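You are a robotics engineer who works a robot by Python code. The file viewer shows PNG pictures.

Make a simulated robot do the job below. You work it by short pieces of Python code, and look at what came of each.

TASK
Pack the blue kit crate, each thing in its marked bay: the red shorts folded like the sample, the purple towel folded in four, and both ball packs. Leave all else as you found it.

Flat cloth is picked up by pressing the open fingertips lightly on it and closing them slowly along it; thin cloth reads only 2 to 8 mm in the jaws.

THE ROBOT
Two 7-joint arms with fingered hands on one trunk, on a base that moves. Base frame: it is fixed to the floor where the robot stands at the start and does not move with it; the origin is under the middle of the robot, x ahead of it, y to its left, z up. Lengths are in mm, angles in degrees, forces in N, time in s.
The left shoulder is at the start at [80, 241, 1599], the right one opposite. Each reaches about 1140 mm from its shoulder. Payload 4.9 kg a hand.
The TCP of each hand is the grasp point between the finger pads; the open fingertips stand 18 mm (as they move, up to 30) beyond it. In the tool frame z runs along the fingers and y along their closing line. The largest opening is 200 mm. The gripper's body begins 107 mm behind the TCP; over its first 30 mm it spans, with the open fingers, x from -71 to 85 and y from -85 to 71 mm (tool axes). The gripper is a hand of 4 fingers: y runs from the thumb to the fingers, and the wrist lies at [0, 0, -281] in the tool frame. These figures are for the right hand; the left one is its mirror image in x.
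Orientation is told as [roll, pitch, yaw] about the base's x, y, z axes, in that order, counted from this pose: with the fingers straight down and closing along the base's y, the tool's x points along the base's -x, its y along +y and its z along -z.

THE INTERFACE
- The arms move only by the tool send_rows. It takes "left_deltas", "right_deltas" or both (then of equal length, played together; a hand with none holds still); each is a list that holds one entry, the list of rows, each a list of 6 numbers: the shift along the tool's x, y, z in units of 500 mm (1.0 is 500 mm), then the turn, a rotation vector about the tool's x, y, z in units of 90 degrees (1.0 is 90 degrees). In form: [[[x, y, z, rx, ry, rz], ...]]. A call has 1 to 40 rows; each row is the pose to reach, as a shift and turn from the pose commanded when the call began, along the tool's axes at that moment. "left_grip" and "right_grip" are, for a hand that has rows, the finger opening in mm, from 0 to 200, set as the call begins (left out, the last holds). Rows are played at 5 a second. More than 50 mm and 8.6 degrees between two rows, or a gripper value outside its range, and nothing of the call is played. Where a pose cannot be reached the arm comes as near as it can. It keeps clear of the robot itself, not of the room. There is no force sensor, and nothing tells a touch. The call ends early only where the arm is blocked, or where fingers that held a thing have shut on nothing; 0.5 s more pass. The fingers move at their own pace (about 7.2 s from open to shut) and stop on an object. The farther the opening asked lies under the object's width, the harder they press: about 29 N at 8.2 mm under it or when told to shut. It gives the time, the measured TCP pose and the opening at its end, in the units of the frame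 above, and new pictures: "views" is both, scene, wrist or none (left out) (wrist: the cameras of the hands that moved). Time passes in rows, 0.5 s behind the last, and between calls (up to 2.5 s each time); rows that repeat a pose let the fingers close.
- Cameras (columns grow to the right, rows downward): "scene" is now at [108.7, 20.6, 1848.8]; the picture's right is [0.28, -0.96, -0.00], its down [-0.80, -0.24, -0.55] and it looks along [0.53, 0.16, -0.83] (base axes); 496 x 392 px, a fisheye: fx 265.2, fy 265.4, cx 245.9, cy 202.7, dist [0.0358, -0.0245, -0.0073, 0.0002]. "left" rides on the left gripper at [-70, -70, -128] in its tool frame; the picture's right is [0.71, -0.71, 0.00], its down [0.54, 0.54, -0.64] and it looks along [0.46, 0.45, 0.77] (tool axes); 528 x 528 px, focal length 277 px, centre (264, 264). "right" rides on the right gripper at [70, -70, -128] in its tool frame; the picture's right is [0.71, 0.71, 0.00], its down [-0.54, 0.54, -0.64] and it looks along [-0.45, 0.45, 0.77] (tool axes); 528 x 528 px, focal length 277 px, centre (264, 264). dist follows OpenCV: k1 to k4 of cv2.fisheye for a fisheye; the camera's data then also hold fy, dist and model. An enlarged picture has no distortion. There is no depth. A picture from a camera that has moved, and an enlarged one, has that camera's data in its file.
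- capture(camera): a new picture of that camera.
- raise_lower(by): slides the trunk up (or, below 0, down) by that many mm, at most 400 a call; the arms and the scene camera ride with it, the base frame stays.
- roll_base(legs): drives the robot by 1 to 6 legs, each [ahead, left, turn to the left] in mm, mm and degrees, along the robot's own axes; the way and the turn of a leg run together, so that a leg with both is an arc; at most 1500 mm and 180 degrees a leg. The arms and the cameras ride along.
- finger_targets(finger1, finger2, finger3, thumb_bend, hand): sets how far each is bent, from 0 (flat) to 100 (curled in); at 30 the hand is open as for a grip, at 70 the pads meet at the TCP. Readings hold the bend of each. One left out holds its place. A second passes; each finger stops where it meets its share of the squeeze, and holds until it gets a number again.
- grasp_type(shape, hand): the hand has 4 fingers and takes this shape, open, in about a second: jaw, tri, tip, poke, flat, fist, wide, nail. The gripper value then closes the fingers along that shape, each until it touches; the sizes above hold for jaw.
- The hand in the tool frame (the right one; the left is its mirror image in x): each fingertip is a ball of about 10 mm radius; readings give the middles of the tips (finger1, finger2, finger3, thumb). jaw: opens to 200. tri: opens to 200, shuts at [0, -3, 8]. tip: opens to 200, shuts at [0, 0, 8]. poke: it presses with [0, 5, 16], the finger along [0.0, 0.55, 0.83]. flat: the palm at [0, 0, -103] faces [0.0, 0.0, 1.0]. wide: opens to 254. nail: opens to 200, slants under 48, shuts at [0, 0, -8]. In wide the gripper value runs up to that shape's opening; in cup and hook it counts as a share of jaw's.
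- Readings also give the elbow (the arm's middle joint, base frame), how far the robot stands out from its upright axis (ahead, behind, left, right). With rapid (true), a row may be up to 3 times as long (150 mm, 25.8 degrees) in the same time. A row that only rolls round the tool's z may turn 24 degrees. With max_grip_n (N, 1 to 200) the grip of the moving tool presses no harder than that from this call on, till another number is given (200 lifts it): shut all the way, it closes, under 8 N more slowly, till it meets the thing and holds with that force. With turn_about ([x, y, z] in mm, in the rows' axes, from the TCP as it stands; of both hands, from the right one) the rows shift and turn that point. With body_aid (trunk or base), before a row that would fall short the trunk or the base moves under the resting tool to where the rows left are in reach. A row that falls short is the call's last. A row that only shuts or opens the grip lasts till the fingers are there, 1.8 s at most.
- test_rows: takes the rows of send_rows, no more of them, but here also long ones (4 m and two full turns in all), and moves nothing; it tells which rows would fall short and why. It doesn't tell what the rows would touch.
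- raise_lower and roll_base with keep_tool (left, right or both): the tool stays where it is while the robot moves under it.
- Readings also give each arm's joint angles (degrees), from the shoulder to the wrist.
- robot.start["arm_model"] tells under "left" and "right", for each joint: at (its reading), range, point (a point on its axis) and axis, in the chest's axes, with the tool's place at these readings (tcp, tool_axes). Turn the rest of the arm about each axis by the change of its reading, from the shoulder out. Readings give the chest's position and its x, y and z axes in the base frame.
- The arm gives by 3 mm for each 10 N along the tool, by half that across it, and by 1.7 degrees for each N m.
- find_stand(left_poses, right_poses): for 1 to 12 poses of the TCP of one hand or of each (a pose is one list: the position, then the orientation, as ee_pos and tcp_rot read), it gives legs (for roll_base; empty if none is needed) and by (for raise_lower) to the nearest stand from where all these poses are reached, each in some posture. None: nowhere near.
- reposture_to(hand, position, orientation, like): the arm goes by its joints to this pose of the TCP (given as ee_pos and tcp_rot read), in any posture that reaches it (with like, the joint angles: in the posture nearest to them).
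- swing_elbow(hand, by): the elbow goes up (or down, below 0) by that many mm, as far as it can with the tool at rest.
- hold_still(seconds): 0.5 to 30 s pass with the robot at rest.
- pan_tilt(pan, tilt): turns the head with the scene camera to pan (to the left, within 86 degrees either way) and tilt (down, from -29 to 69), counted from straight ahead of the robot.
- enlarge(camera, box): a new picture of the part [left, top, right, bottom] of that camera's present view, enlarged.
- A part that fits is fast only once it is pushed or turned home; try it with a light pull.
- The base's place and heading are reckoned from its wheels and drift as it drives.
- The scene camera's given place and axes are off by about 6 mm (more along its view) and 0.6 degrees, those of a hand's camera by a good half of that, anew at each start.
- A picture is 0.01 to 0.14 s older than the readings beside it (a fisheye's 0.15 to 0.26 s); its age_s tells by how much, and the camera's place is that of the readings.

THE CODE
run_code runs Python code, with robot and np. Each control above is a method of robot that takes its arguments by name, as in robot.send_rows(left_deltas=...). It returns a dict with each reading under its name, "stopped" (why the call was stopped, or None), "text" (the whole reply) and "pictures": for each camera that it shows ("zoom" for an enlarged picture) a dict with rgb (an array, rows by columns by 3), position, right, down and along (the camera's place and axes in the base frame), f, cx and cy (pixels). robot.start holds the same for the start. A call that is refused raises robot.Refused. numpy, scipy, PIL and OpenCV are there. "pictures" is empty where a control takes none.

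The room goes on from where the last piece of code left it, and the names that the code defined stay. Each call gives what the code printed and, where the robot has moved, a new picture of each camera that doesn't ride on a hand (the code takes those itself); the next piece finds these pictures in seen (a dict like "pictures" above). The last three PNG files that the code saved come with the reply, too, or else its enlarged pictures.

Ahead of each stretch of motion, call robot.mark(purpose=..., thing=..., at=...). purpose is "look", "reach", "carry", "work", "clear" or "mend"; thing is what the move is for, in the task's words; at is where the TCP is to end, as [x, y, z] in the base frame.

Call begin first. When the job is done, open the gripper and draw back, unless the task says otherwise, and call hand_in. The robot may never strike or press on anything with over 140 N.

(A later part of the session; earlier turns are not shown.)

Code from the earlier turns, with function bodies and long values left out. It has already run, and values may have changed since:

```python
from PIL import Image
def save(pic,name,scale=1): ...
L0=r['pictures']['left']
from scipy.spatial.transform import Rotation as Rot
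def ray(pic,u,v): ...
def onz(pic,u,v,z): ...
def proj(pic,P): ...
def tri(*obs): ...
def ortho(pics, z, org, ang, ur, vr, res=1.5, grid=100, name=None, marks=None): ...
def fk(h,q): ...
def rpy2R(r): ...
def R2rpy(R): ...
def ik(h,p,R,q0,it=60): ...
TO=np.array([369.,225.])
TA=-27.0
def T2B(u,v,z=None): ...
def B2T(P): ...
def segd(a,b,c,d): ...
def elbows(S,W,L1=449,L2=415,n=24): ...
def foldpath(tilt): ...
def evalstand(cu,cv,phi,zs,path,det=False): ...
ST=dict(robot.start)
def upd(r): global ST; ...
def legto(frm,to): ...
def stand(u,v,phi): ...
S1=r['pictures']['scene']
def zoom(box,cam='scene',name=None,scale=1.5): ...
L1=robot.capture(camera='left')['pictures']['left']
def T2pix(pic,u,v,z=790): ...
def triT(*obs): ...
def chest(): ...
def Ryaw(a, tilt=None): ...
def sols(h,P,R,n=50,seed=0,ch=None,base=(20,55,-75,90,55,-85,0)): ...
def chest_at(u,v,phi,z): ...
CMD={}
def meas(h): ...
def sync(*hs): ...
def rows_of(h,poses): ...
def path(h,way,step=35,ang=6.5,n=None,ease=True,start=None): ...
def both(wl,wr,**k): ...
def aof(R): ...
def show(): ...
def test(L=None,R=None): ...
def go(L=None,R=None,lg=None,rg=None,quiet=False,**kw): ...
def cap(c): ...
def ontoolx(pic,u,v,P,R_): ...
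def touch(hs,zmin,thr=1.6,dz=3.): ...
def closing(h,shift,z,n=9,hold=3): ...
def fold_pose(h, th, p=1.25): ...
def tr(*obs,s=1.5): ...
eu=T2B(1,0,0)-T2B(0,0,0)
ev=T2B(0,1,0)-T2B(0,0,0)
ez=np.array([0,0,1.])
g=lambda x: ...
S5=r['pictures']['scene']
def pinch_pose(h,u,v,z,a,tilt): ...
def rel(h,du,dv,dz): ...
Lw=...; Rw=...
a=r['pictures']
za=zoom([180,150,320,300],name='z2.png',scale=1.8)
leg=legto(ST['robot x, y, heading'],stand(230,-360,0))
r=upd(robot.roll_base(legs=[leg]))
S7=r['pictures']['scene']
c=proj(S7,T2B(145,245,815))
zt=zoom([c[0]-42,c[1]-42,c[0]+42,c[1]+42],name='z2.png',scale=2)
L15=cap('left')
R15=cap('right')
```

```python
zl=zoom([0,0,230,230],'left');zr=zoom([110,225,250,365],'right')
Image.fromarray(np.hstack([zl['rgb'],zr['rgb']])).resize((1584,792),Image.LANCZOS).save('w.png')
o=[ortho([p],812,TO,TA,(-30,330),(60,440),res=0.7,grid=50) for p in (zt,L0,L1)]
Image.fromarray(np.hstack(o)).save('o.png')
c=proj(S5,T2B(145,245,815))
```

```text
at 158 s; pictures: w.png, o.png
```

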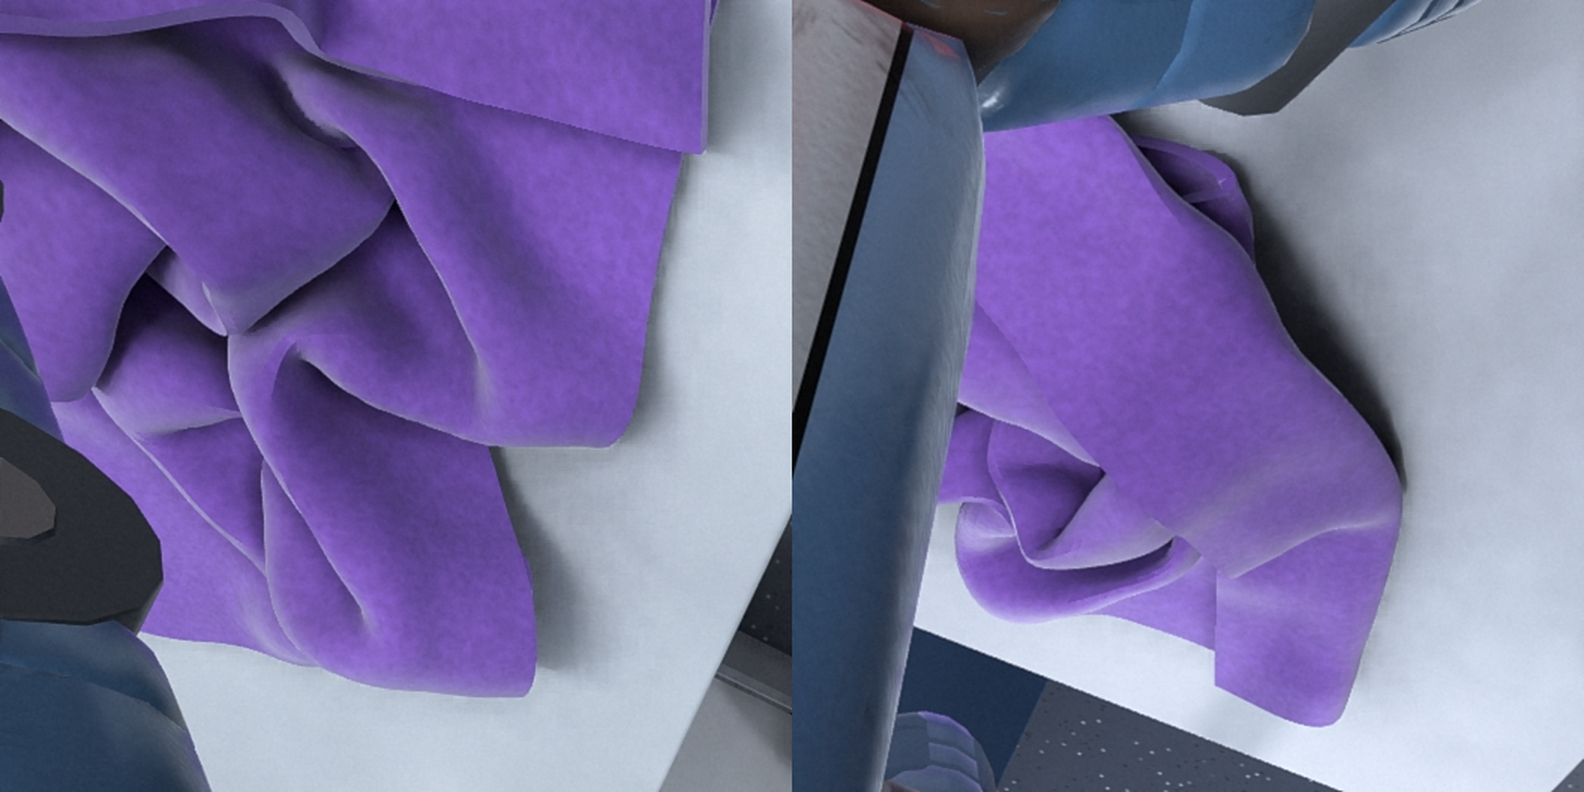

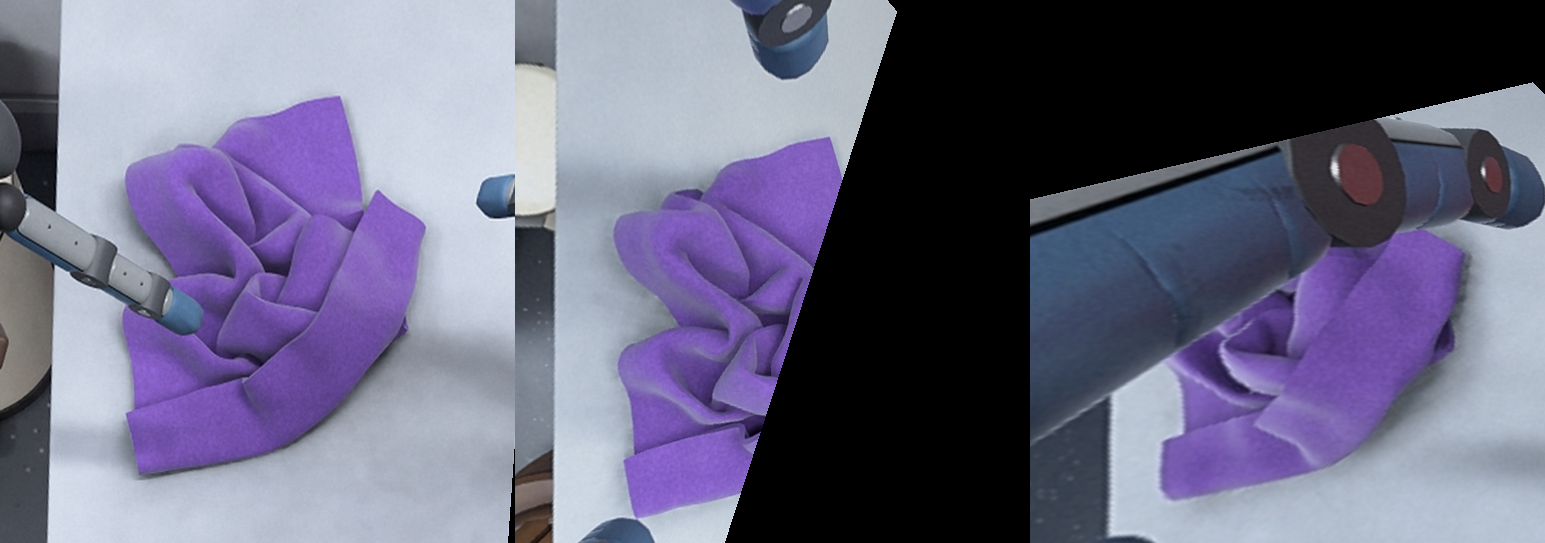

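```python
def tr2(*obs):
    P,e=tri(*obs);return B2T(P),e
print('A',tr2((zt,279/2,716/2),(zl,703/1.5,153/1.5),(zr,(1215-792)/1.5,686/1.5)))
print('A lr',tr2((zl,703/1.5,153/1.5),(zr,(1215-792)/1.5,686/1.5)))
print('kink',tr2((zt,495/2,657/2),(zl,285/1.5,12/1.5),(zr,(1232-792)/1.5,578/1.5)))
print('table corner',B2T(onz(R15,762-528,375,802)),B2T(onz(S7,199,295,802)),'back',B2T(onz(L15,136,345,802)),B2T(onz(S7,212,167,802)))
for z in (810,820,830,840,850):print(z,'B',B2T(onz(zt,729/2,348/2,z)),B2T(onz(zt,812/2,403/2,z)),'| old',B2T(onz(L1,108,142,z)),B2T(onz(S5,138,196,z)))
c=proj(S7,T2B(235,300,815));zb_=zoom([c[0]-25,c[1]-25,c[0]+25,c[1]+25],name='z2.png',scale=1.5)
```

```text
A (array([ 60.5, 145.6, 811.7]), [5.2, 3.8, 1.7])
A lr (array([ 61.4, 143.5, 810.1]), [1.3, 1.3])
kink (array([143.9, 160.7, 832.1]), [5.5, 4.0, 1.9])
table corner [ 15.3  24.6 802. ] [ -1.1  24.6 802. ] back [ 24.4 735.  802. ] [ 12.4 744.4 802. ]
810 B [234.5 307.7 810. ] [267.9 282.5 810. ] | old [272.4 263.3 810. ] [195.3 372.  810. ]
820 B [234.2 302.6 820. ] [267.3 277.7 820. ] | old [278.2 261.5 820. ] [200.5 364.9 820. ]
830 B [233.8 297.6 830. ] [266.7 272.9 830. ] | old [284.1 259.7 830. ] [205.8 357.8 830. ]
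840 B [233.5 292.6 840. ] [266.  268.1 840. ] | old [290. 258. 840.] [211.1 350.8 840. ]
850 B [233.2 287.5 850. ] [265.4 263.3 850. ] | old [295.8 256.2 850. ] [216.3 343.7 850. ]
at 158 s; pictures: z2.png
```

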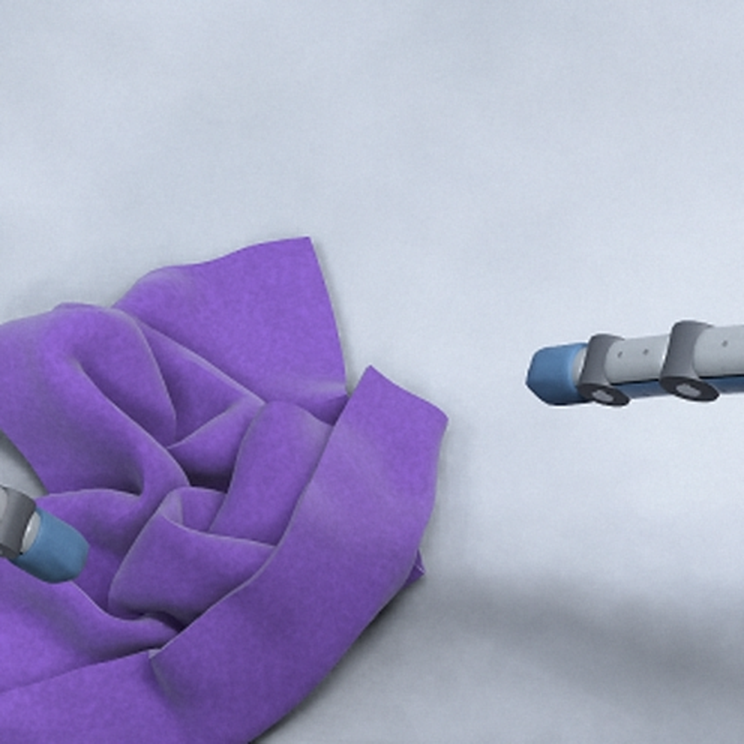

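```python
robot.mark(purpose='reach',thing='purple towel',at=T2B(236,262,830).tolist())
RL=Ryaw(286);RR=Ryaw(155)
Lw,Rw=both([(T2B(10,110,930),RL)],[(T2B(290,250,935),RR),(T2B(250,262,900),RR)])
t_=test(Lw,Rw)
if 'every row is in reach' in t_['text']:
    r=go(Lw,Rw,lg=42,rg=42,views='wrist');L16=r['pictures']['left'];R16=r['pictures']['right']
    Image.fromarray(np.hstack([L16['rgb'],R16['rgb']])).resize((1584,792),Image.LANCZOS).save('w.png')
```

```text
TEST: every row is in reach
left fingertips at the last pose, as now bent (base frame): [[401.0, 174.0, 943.0], [458.0, 312.0, 922.0], [456.0, 460.0, 944.0], [399.0, 323.0, 922.0]]
right fingertips at the last pose, as now bent (base frame): [[802.0, 229.0, 913.0], [688.0, 326.0, 893.0], [622.0, 459.0, 914.0], [736.0, 363.0, 892.0]]
NOTE ["left joints allow a turn about the tool's z of: [190.0, -220.0]", "right joints allow a turn about the tool's z of: [300.0, -80.0]"]
left T [ 10.5 109.8 930.1] a -73.8 tilt 0.2 err [ 0.5 -0.2  0.1] w 41.8 q [  53.   60. -131.  102.   46.  -63.   -2.] elb [-319.  -36. 1423.]
right T [250.9 262.4 900.3] a 154.9 tilt 0.2 err [0.9 0.4 0.3] w 42.8 q [  25.   49. -104.   69.   53.  -66.  -97.] elb [ 544.   31. 1372.]
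t 161.6 chest z 1673.2
at 162 s; pictures: scene, w.png
```

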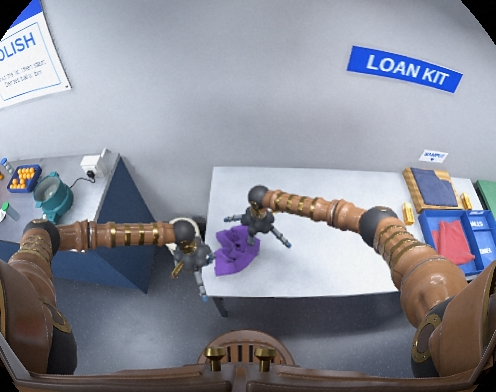

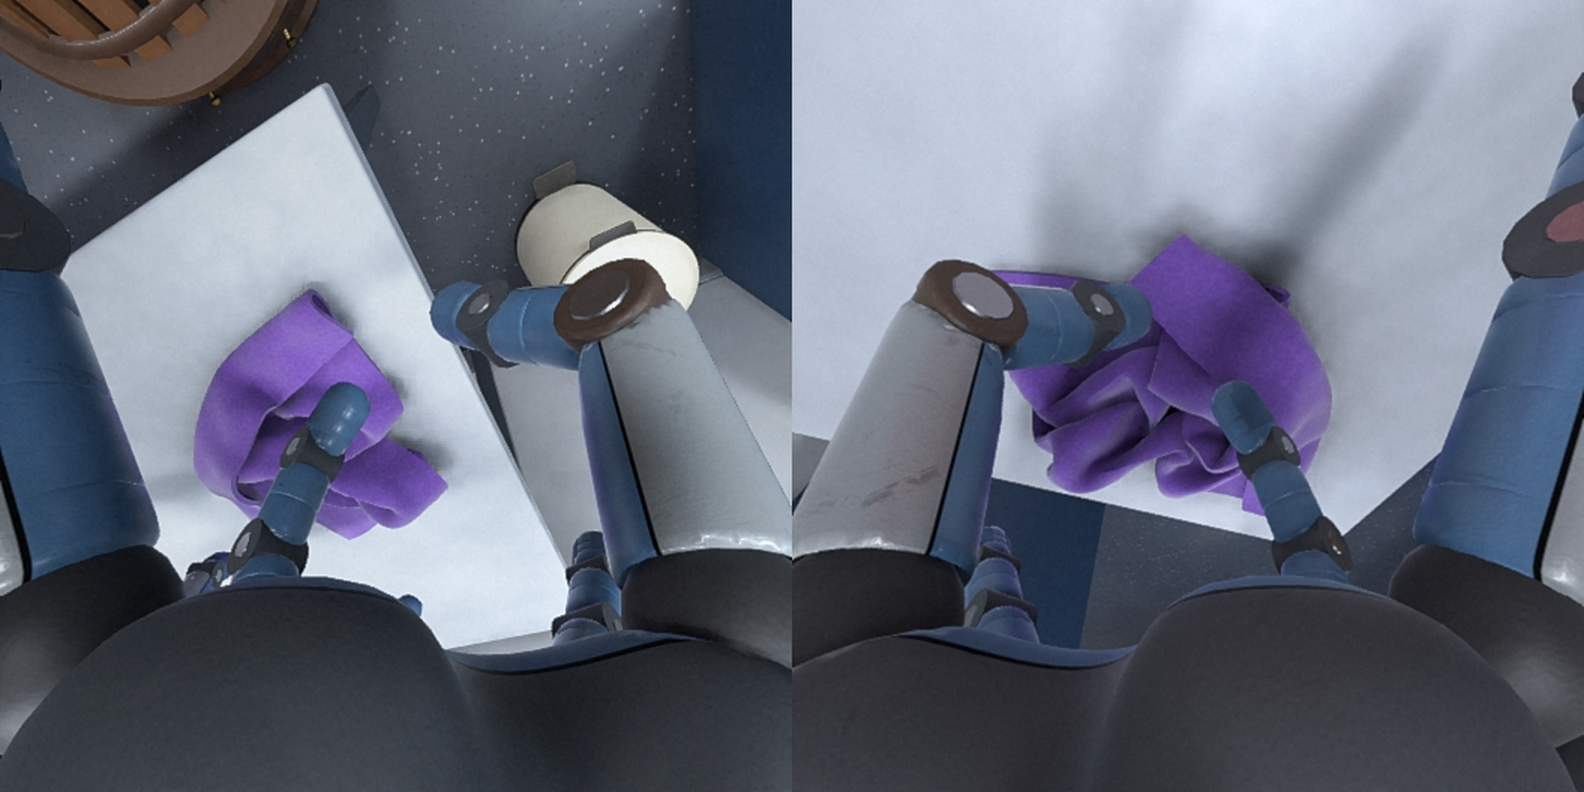

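```python
zr=zoom([200,130,380,310],'right');zl=zoom([115,180,295,360],'left')
g=lambda x:(255*(x/255.)**0.7).astype(np.uint8)
Image.fromarray(np.hstack([zl['rgb'],g(zr['rgb'])])).resize((1584,792),Image.LANCZOS).save('w.png')
print('B2',tr2((zt,812/2,403/2),(R16,(1186-792)/1.5,235/1.5)))
print('A',tr2((L15,204,45),(L16,354/1.5,336/1.5)))
```

```text
B2 (array([271.3, 275.4, 818.2]), [4.8, 4.8])
A (array([ 60.6, 141.7, 815.8]), [0.4, 0.4])
at 162 s; pictures: w.png
```

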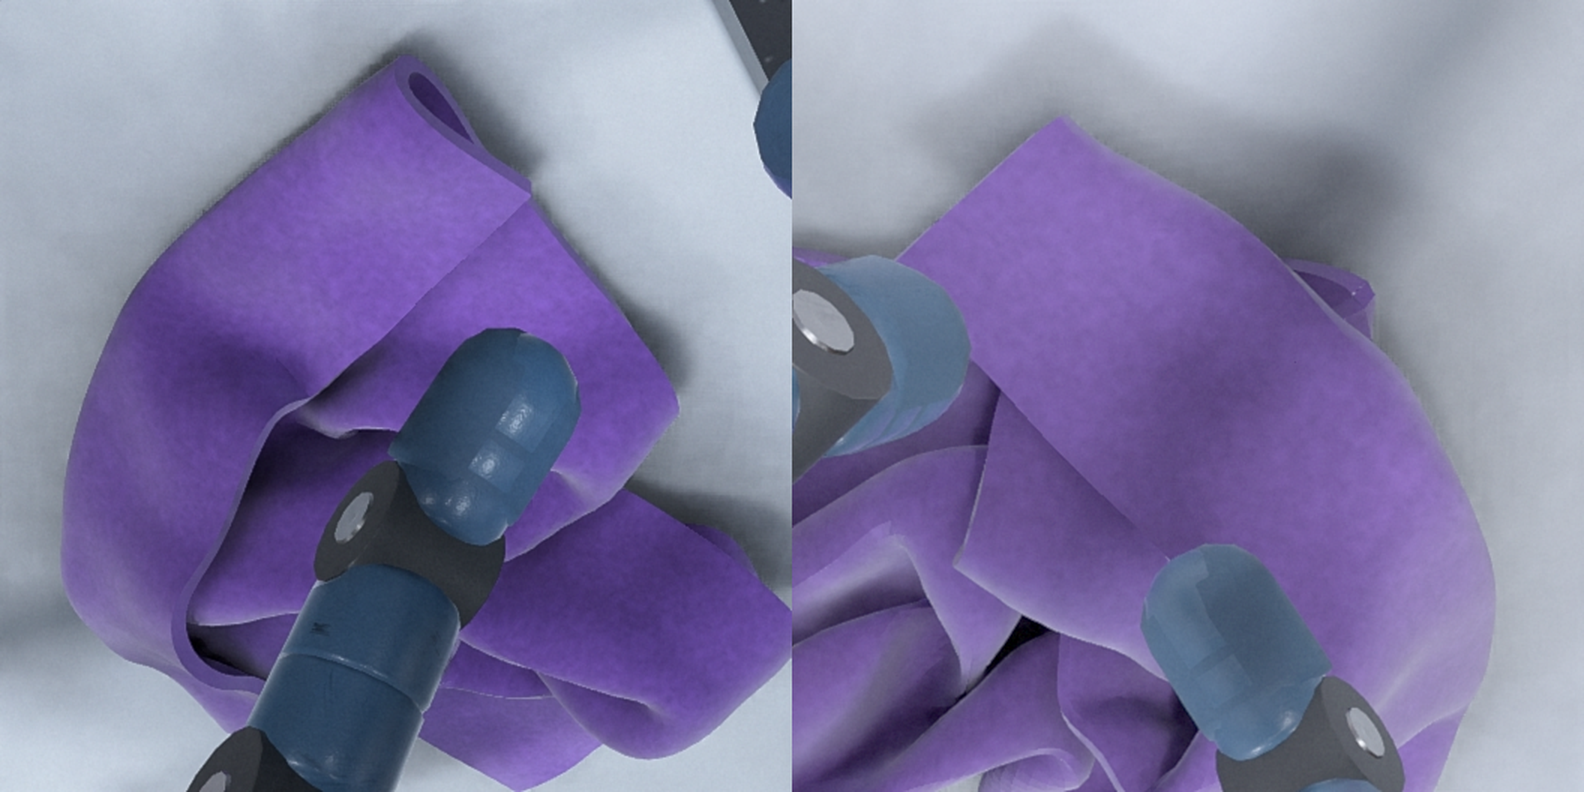

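```python
def onpoly(picA,uv,picB,poly,zs=np.arange(800,880,0.5)):
    poly=np.array(poly,float);t=np.linspace(0,1,40)[:,None];pts=np.vstack([a+(b-a)*t for a,b in zip(poly[:-1],poly[1:])])
    best=min((np.linalg.norm(pts-proj(picB,onz(picA,*uv,z)),axis=1).min(),z) for z in zs)
    return B2T(onz(picA,*uv,best[1])),round(best[0],1)
edge_t=np.array([(729,348),(690,410),(660,480),(630,540),(580,590),(530,630),(495,657)])/2
edge_l=np.array([(530,195),(420,300),(305,400),(275,415),(245,480),(205,580),(178,620),(176,660),(205,685),(260,690)])/1.5
for p in [(975,365),(1040,432),(1110,500),(1170,557)]:
    uv=((p[0]-792)/1.5,p[1]/1.5);print(onpoly(zr,uv,zt,edge_t),onpoly(zr,uv,zl,edge_l))
for p in edge_t[1:]:print('t',onpoly(zt,p,zl,edge_l))
print('short side',[B2T(onz(zr,(u-792)/1.5,v/1.5,815)) for u,v in ((1062,117),(897,258))])
```

```text
(array([214.1, 272. , 800. ]), np.float64(1.1)) (array([228.6, 274.6, 825.5]), np.float64(42.1))
(array([207.2, 254.8, 807. ]), np.float64(0.2)) (array([222.7, 259.5, 832. ]), np.float64(26.6))
(array([200.3, 236.2, 814. ]), np.float64(0.2)) (array([216.7, 243. , 838.5]), np.float64(7.7))
(array([192.3, 219. , 817. ]), np.float64(0.0)) (array([213.2, 229.5, 846. ]), np.float64(0.3))
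t (array([217.4, 265.5, 839.5]), np.float64(47.4))
t (array([205.2, 230.7, 850. ]), np.float64(4.0))
t (array([193.5, 197.8, 869. ]), np.float64(0.2))
t (array([175. , 174.4, 877.5]), np.float64(0.2))
t (array([156.3, 163.5, 866. ]), np.float64(0.4))
t (array([143.3, 154.7, 862. ]), np.float64(0.4))
short side [array([274.2, 273.5, 815. ]), array([239.3, 293.8, 815. ])]
at 162 s; pictures: none, as the robot has not moved
```

```python
def Rtilt(a,tx): return Ryaw(a)@Rot.from_euler('x',tx,degrees=True).as_matrix()
RR=Rtilt(158,-15)
print('thumb dz',(RR@np.array([0,-31,8]))[2],'finger dz',(RR@np.array([0,31,8]))[2])
if (RR@np.array([0,-31,8]))[2]>(RR@np.array([0,31,8]))[2]: RR=Rtilt(158,15)
print('thumb dz',(RR@np.array([0,-31,8]))[2])
PB=T2B(238,252,826)-RR@np.array([0,0,8.])
r=go(R=path('right',[(PB+30*ez,RR),(PB,RR)],n=8),views='wrist');a=r['pictures']['right']
r=go(R=[(PB-ez*min(2,i*0.4),RR) for i in range(1,11)],rg=0,views='wrist');b=r['pictures']['right'];print(ST['right_fingertips'])
r=go(R=path('right',[(T2B(255,258,875),Ryaw(150)),(T2B(280,262,890),Ryaw(142))],n=7),views='wrist');c=r['pictures']['right']
d=cap('left')
Image.fromarray(np.vstack([np.hstack([g(a['rgb']),g(b['rgb'])]),np.hstack([g(c['rgb']),d['rgb']])])).save('w.png')
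zt2=zoom([200,205,290,295],name='z2.png')
```

```text
thumb dz -15.75079700849069 finger dz 0.2959837878655982
thumb dz -15.75079700849069
NOTE ["right joints allow a turn about the tool's z of: [300.0, -40.0]"]
left T [ 10.3 109.6 930.1] a -73.8 tilt 0.2 err [ 0.3 -0.4  0.1] w 41.8 q [  53.   60. -131.  102.   46.  -63.   -2.] elb [-319.  -36. 1423.]
right T [240.2 254.7 834. ] a 157.9 tilt 15.0 err [1.4 0.8 0.3] w 42.5 q [   7.   46.  -90.   35.   74.  -64. -128.] elb [ 440.   36. 1360.]
t 164.4 chest z 1673.2
NOTE ["right joints allow a turn about the tool's z of: [300.0, -40.0]"]
left T [ 10.4 109.6 930.2] a -73.8 tilt 0.2 err [ 0.4 -0.4  0.2] w 41.8 q [  53.   60. -131.  102.   46.  -63.   -2.] elb [-319.  -36. 1423.]
right T [240.1 254.6 833.4] a 158.0 tilt 15.1 err [1.3 0.6 1.7] w 0.0 q [   7.   45.  -89.   35.   75.  -63. -128.] elb [ 439.   35. 1360.]
t 168.7 chest z 1673.2
[[116.8, 0.0, 6.0], [0.4, 9.2, 11.8], [-116.1, 0.0, 5.4], [0.3, -10.6, 11.3]]
NOTE ["right joints allow a turn about the tool's z of: [290.0, -90.0]"]
left T [ 10.8 109.7 930.2] a -73.8 tilt 0.2 err [ 0.8 -0.3  0.2] w 41.8 q [  53.   60. -131.  102.   46.  -63.   -2.] elb [-319.  -36. 1423.]
right T [281.6 262.2 890.2] a 141.9 tilt 0.1 err [1.6 0.2 0.2] w 0.0 q [  28.   48. -104.   69.   52.  -66.  -88.] elb [ 562.   17. 1365.]
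t 171.1 chest z 1673.1
at 171 s; pictures: scene, w.png, z2.png
```

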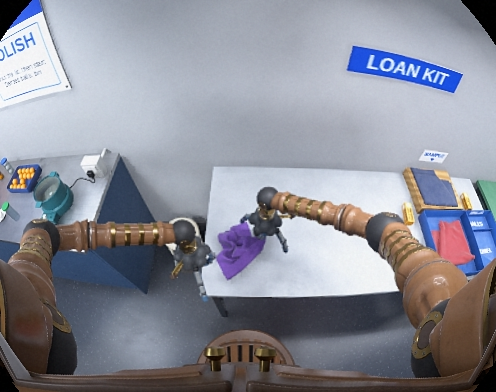

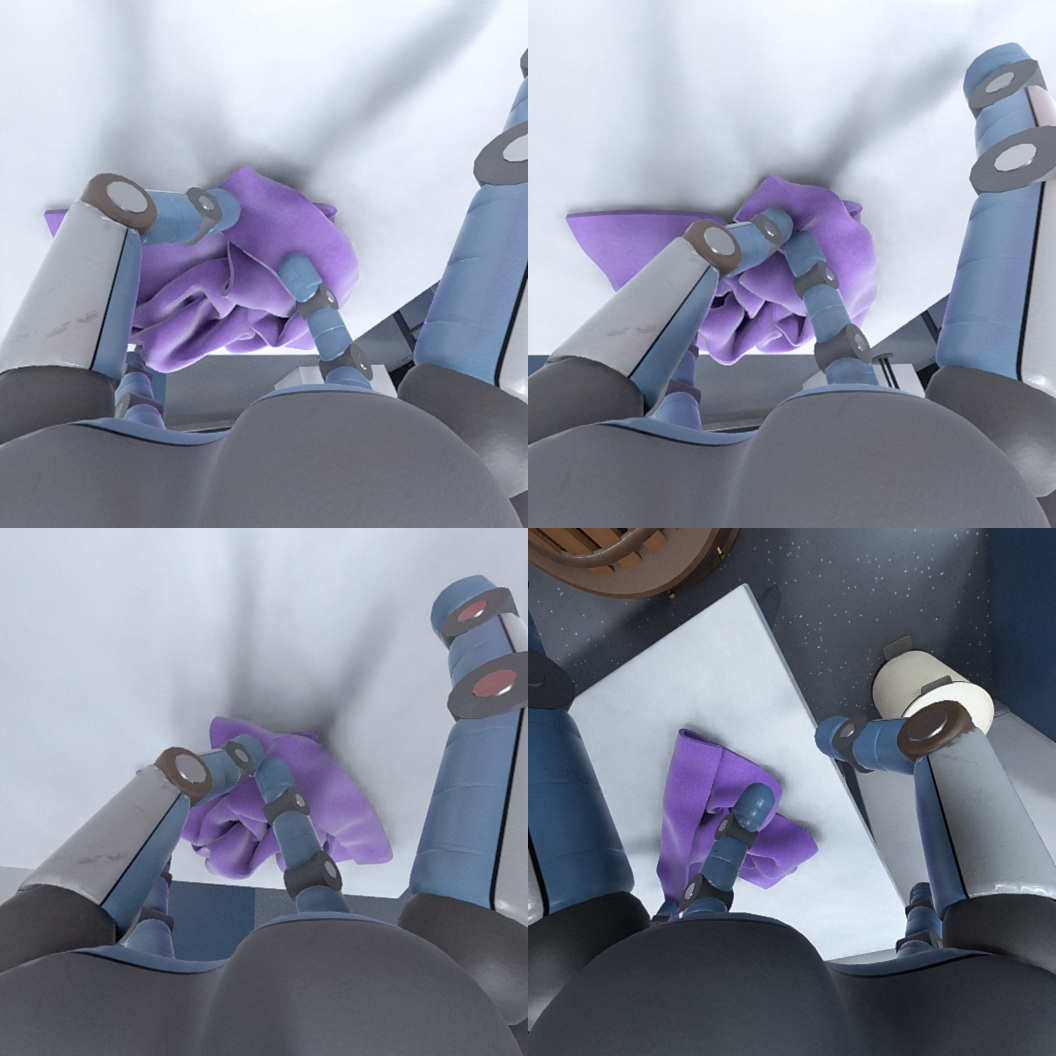

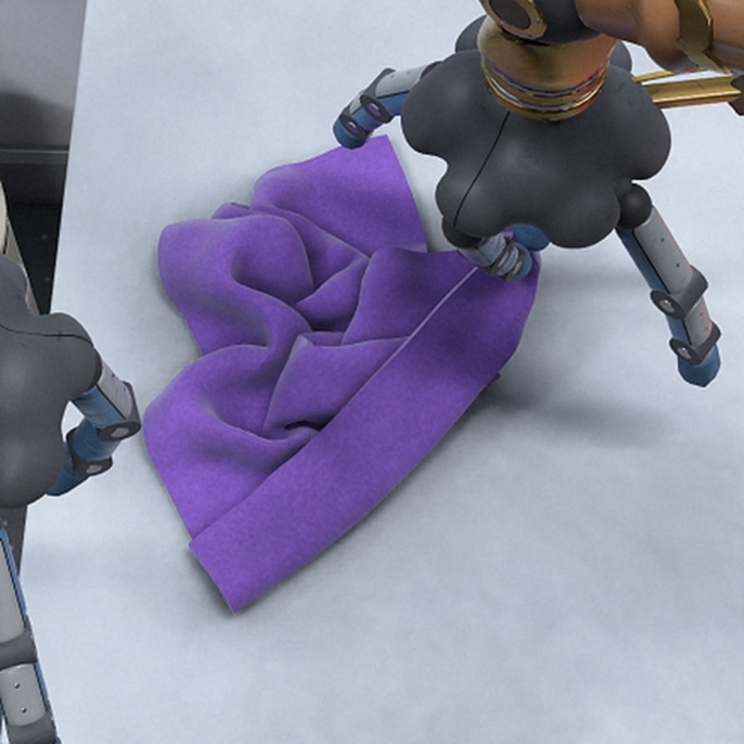

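```python
L17=d
zr=zoom([150,150,350,350],'right');zl=zoom([100,180,300,380],'left')
Image.fromarray(np.hstack([zl['rgb'],g(zr['rgb'])])).resize((1584,792),Image.LANCZOS).save('w.png')
o=[ortho([p],815,TO,TA,(0,330),(40,400),res=0.6,grid=50) for p in (zt2,zl)]
Image.fromarray(np.hstack(o)).save('o.png')
```

```text
at 171 s; pictures: w.png, o.png
```

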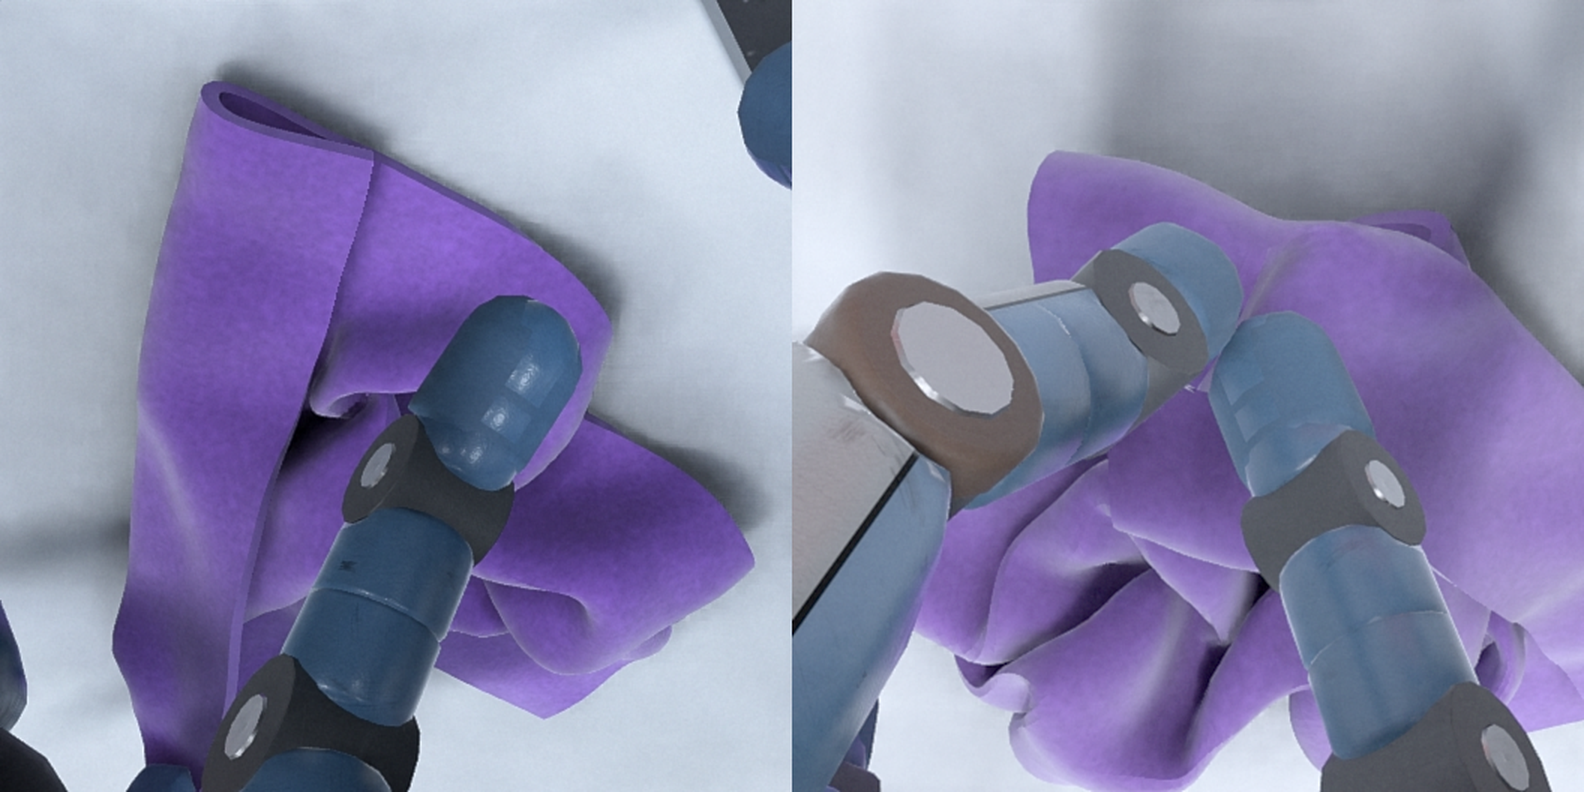

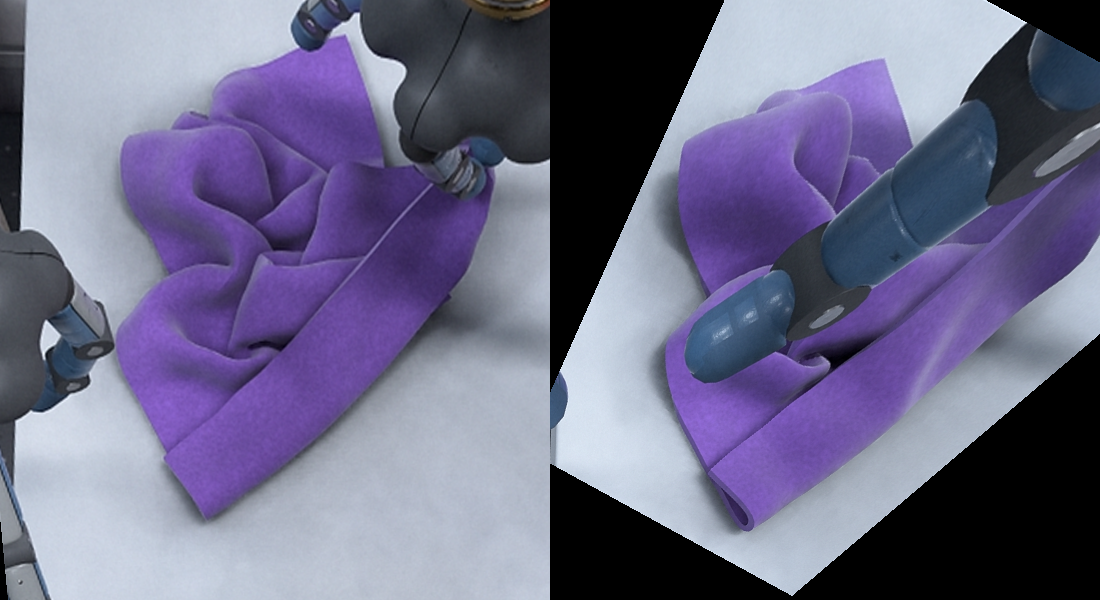

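```python
robot.mark(purpose='reach',thing='purple towel',at=T2B(136,132,828).tolist())
RL=Rtilt(310,-6);print((RL@np.array([0,-31,8]))[2],(RL@np.array([0,31,8]))[2])
PA=T2B(136,132,820.5)-RL@np.array([0,0,8.])
Lw=path('left',[(PA+55*ez-25*eu-12*ev,RL),(PA+25*ez,RL),(PA,RL)],n=11)
t_=test(L=Lw)
if 'every row is in reach' in t_['text']:
    r=go(L=Lw,views='wrist');a=r['pictures']['left']
    r=go(L=[(PA-ez*min(1.5,i*0.3),RL) for i in range(1,11)],lg=0,views='wrist');b=r['pictures']['left'];print(ST['left_fingertips'])
    r=go(L=path('left',[(T2B(132,134,860),Ryaw(308)),(T2B(122,136,890),Ryaw(305))],n=6),views='wrist');c=r['pictures']['left']
    d=cap('right')
    Image.fromarray(np.vstack([np.hstack([a['rgb'],b['rgb']]),np.hstack([c['rgb'],g(d['rgb'])])])).save('w.png')
    zt2=zoom([200,205,290,295],name='z2.png')
```

```text
-11.196557524243445 -4.715792801648929
TEST: every row is in reach
left fingertips at the last pose, as now bent (base frame): [[581.0, 137.0, 842.0], [581.0, 287.0, 824.0], [516.0, 421.0, 842.0], [521.0, 273.0, 818.0]]
NOTE ["left joints allow a turn about the tool's z of: [220.0, -190.0]"]
left T [136.7 131.1 829.1] a -50.1 tilt 6.1 err [ 1.3 -0.3  0.6] w 41.8 q [  44.   40. -120.   82.   36.  -59.   16.] elb [-203.  -65. 1316.]
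right T [281.5 262.2 890.4] a 141.9 tilt 0.1 err [1.5 0.2 0.4] w 0.0 q [  28.   48. -104.   69.   52.  -66.  -88.] elb [ 561.   18. 1366.]
t 173.8 chest z 1673.7
NOTE ["left joints allow a turn about the tool's z of: [220.0, -190.0]"]
left T [136.7 131.  828. ] a -50.1 tilt 6.2 err [ 1.3 -0.4  1. ] w 0.0 q [  44.   40. -120.   82.   35.  -59.   16.] elb [-202.  -66. 1316.]
right T [281.5 262.2 890.4] a 141.9 tilt 0.1 err [1.5 0.2 0.4] w 0.0 q [  28.   48. -104.   69.   52.  -66.  -88.] elb [ 561.   18. 1366.]
t 177.7 chest z 1673.7
[[-114.3, -0.2, 5.7], [0.7, 6.8, 12.5], [116.0, 0.9, 6.1], [0.3, -4.9, 8.9]]
NOTE ["left joints allow a turn about the tool's z of: [210.0, -260.0]"]
left T [123.3 135.5 890.8] a -54.9 tilt 0.3 err [ 1.3 -0.5  0.8] w 0.0 q [  42.   46. -119.   90.   41.  -69.   14.] elb [-218.  -33. 1346.]
right T [281.4 262.2 890.4] a 141.9 tilt 0.1 err [1.4 0.2 0.4] w 0.0 q [  28.   48. -104.   69.   52.  -66.  -88.] elb [ 561.   18. 1366.]
t 179.4 chest z 1673.6
at 179 s; pictures: scene, w.png, z2.png
```

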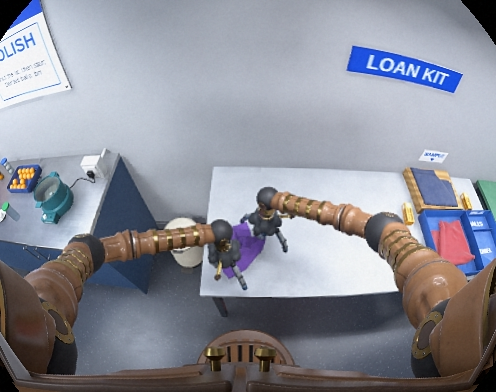

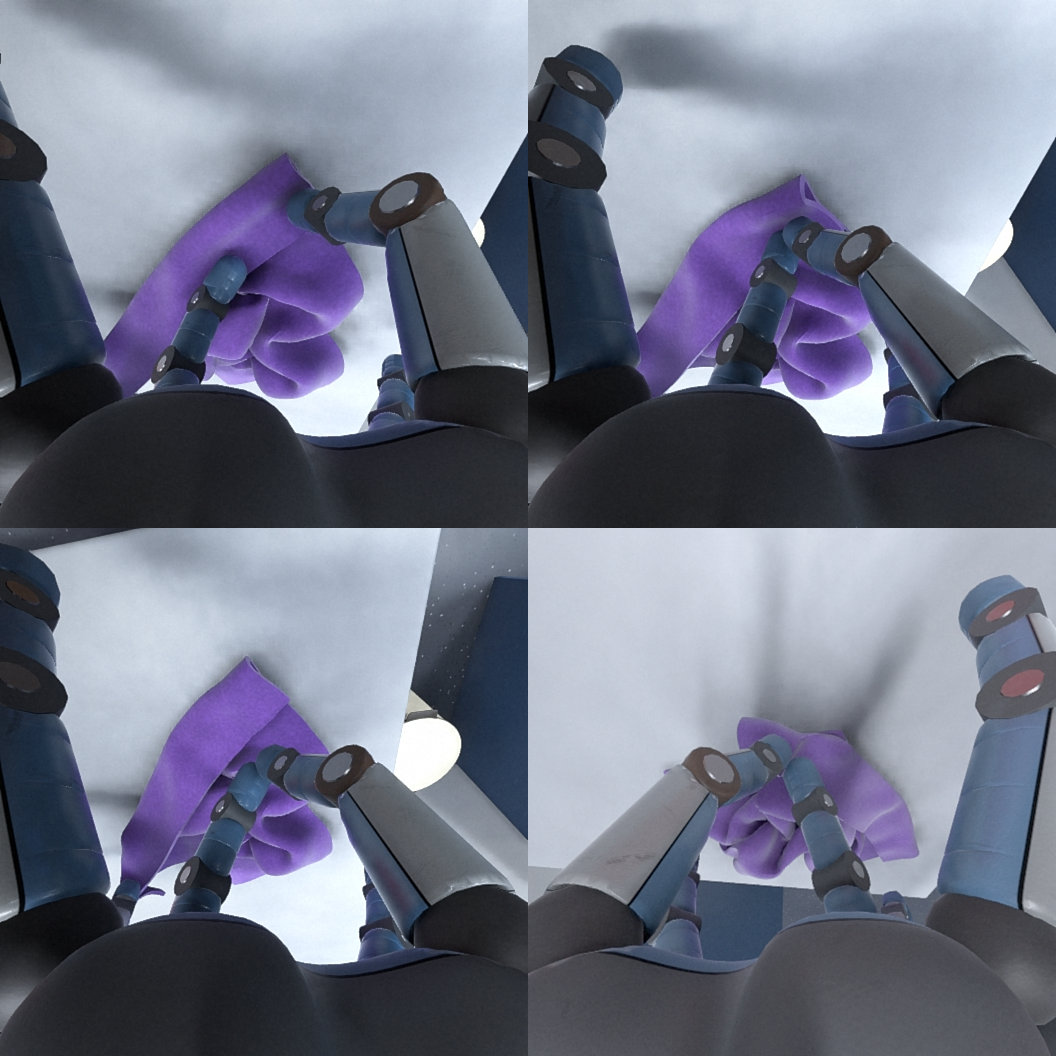

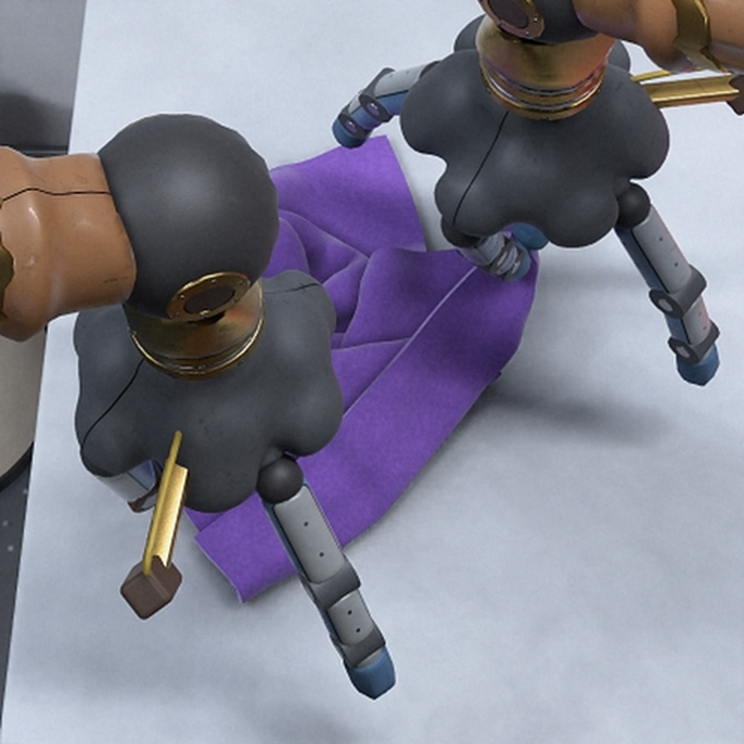

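```python
L18=c
zl=zoom([130,100,350,320],'left',name='z1.png')
_=ortho([zl],815,TO,TA,(50,250),(50,250),res=0.35,grid=20,name='o.png')
print(tr2((L18,289,174),(zt2,193/1.5,537/1.5)))
```

```text
(array([ 99.6, 139.1, 781.9]), [2.3, 2.3])
at 179 s; pictures: z1.png, o.png
```

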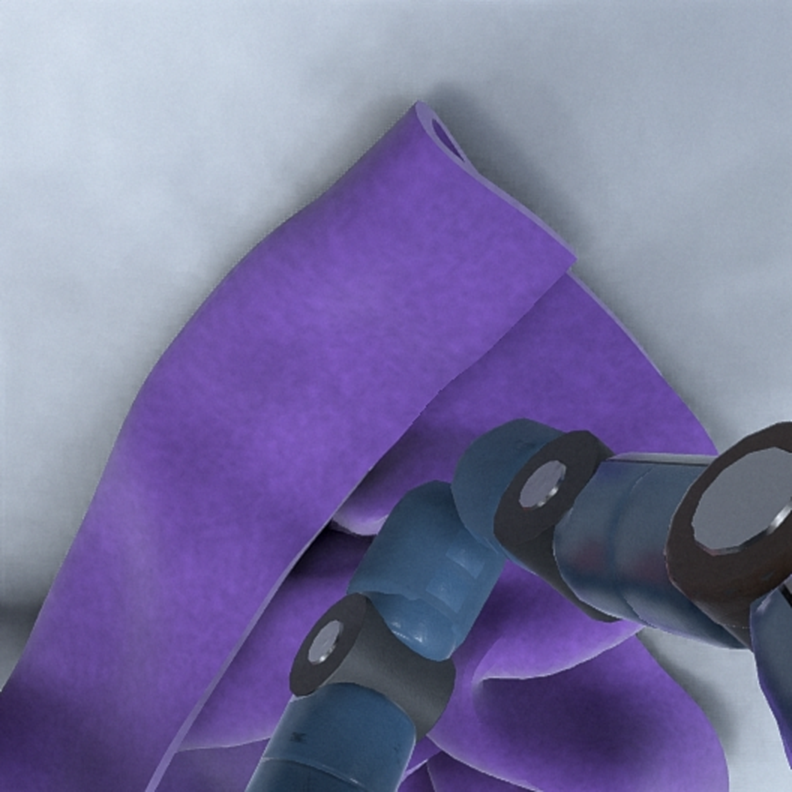

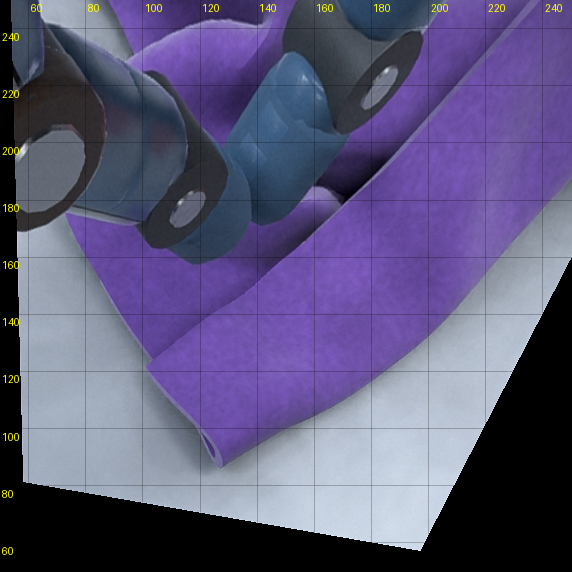

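```python
robot.mark(purpose='mend',thing='purple towel',at=T2B(145,137,822).tolist())
RL=Ryaw(309);PA=T2B(144,137,822.5)
r=go(L=path('left',[(PA+35*ez,RL)],n=9)+path('left',[(PA,RL)],n=5,start=(PA+35*ez,RL)),lg=52,views='wrist');a=r['pictures']['left']
r=go(L=[(PA,RL)]*11,lg=0,views='wrist');b=r['pictures']['left'];print(ST['left_fingertips'])
r=go(L=path('left',[(T2B(140,137,860),Ryaw(308)),(T2B(130,138,890),Ryaw(306))],n=6),views='wrist');c=r['pictures']['left']
d=cap('right')
Image.fromarray(np.vstack([np.hstack([a['rgb'],b['rgb']]),np.hstack([c['rgb'],g(d['rgb'])])])).save('w.png')
zt2=zoom([200,205,290,295],name='z2.png')
```

```text
NOTE ["left joints allow a turn about the tool's z of: [210.0, -190.0]"]
left T [145.5 136.7 824.4] a -51.2 tilt 0.1 err [ 1.5 -0.3  1.9] w 52.6 q [  36.   40. -115.   76.   40.  -64.   14.] elb [-168.  -40. 1318.]
right T [281.3 261.8 890.2] a 142.0 tilt 0.1 err [ 1.3 -0.2  0.2] w 0.0 q [  28.   48. -104.   69.   52.  -66.  -88.] elb [ 561.   18. 1365.]
t 182.8 chest z 1673.1
NOTE ["left joints allow a turn about the tool's z of: [210.0, -190.0]"]
left T [146.5 137.5 823.8] a -51.2 tilt 0.3 err [2.5 0.5 1.3] w 13.7 q [  35.   40. -115.   76.   40.  -63.   14.] elb [-167.  -39. 1318.]
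right T [280.8 261.4 890. ] a 142.0 tilt 0.3 err [ 0.8 -0.6  0. ] w 0.0 q [  28.   48. -104.   69.   52.  -66.  -88.] elb [ 562.   17. 1365.]
t 187.5 chest z 1673.0
[[-116.8, -0.5, 6.0], [-0.3, 22.5, 6.2], [116.3, 0.8, 5.7], [0.1, -1.6, 6.2]]
NOTE ["left joints allow a turn about the tool's z of: [210.0, -260.0]"]
left T [131.  138.2 890.8] a -53.9 tilt 0.2 err [1.  0.2 0.8] w 13.7 q [  41.   45. -117.   89.   41.  -70.   15.] elb [-210.  -30. 1344.]
right T [280.3 261.4 890.4] a 142.0 tilt 0.4 err [ 0.3 -0.6  0.4] w 0.0 q [  28.   48. -104.   69.   52.  -66.  -88.] elb [ 562.   17. 1365.]
t 189.1 chest z 1673.2
at 189 s; pictures: scene, w.png, z2.png
```

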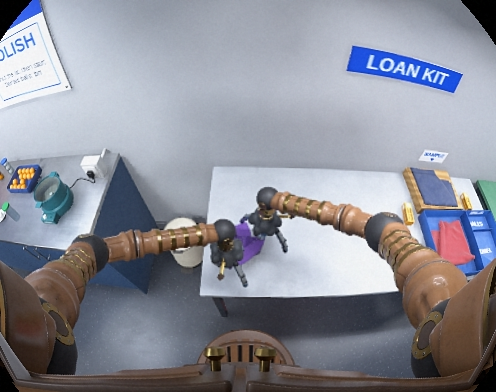

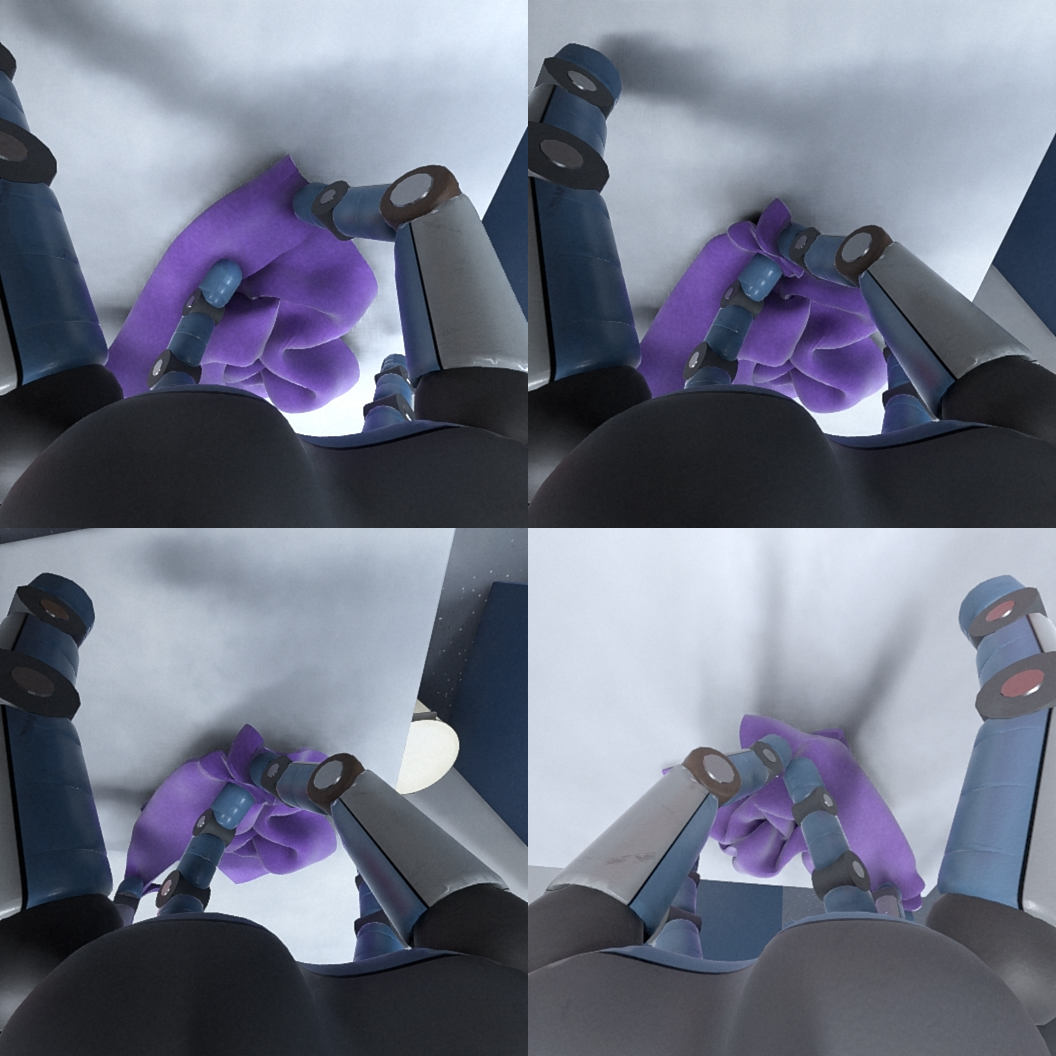

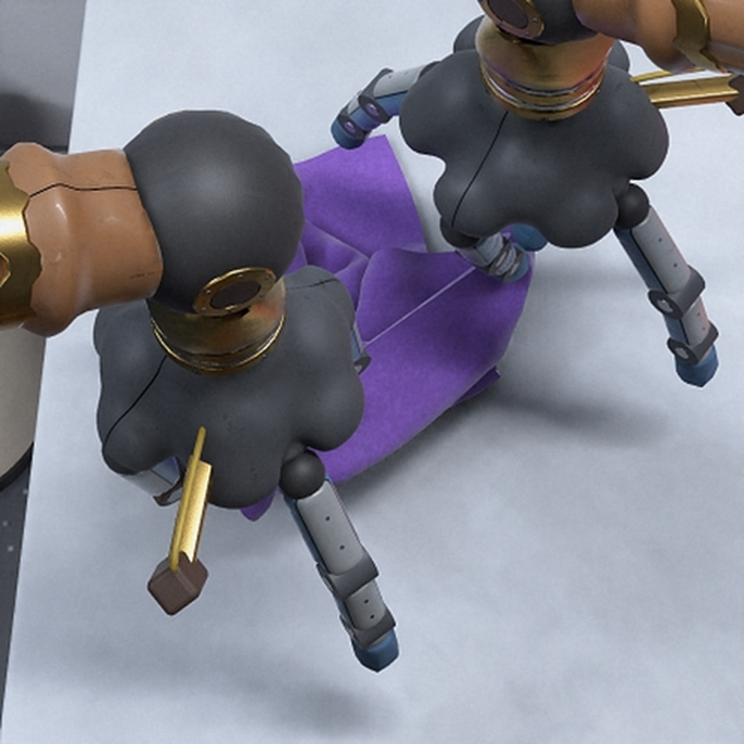

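```python
robot.mark(purpose='work',thing='purple towel',at=T2B(260,260,1330).tolist())
def pair(cu,cv,z,ang,tilt=0,half=90.5):
    d=np.array([np.cos(np.radians(ang)),np.sin(np.radians(ang))])
    return pinch_pose('left',cu-half*d[0],cv-half*d[1],z,270+ang-2,tilt),pinch_pose('right',cu+half*d[0],cv+half*d[1],z,90+ang+8,tilt)
W=[pair(215,210,980,33),pair(235,235,1150,15),pair(260,260,1330,0)]
Lw,Rw=both([w[0] for w in W],[w[1] for w in W],n=22)
t_=test(Lw,Rw)
if 'every row is in reach' in t_['text']:
    r=go(Lw,Rw,views='wrist');a=r['pictures'];Image.fromarray(np.hstack([a['left']['rgb'],a['right']['rgb']])).save('w.png')
    zt2=zoom([180,100,350,270],name='z2.png')
```

```text
TEST: every row is in reach
left fingertips at the last pose, as now bent (base frame): [[574.0, 283.0, 1324.0], [650.0, 372.0, 1324.0], [686.0, 485.0, 1325.0], [629.0, 384.0, 1324.0]]
right fingertips at the last pose, as now bent (base frame): [[762.0, 188.0, 1324.0], [791.0, 298.0, 1318.0], [837.0, 406.0, 1325.0], [810.0, 293.0, 1318.0]]
NOTE ["left joints allow a turn about the tool's z of: [150.0, -190.0]", "right joints allow a turn about the tool's z of: [210.0, -140.0]"]
left T [ 161.8  259.3 1330.3] a -92.0 tilt 0.1 err [ 2.7 -1.   0.3] w 13.3 q [ 31.  78. -88. 108.  79. -96. -16.] elb [-229.  114. 1582.]
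right T [ 352.1  259.4 1330.7] a 97.9 tilt 0.2 err [ 3.3 -0.3  0.7] w 0.0 q [ 44.  76. -87. 112.  78. -98. -31.] elb [ 713.   54. 1566.]
t 194.0 chest z 1673.0
at 195 s; pictures: scene, w.png, z2.png
```

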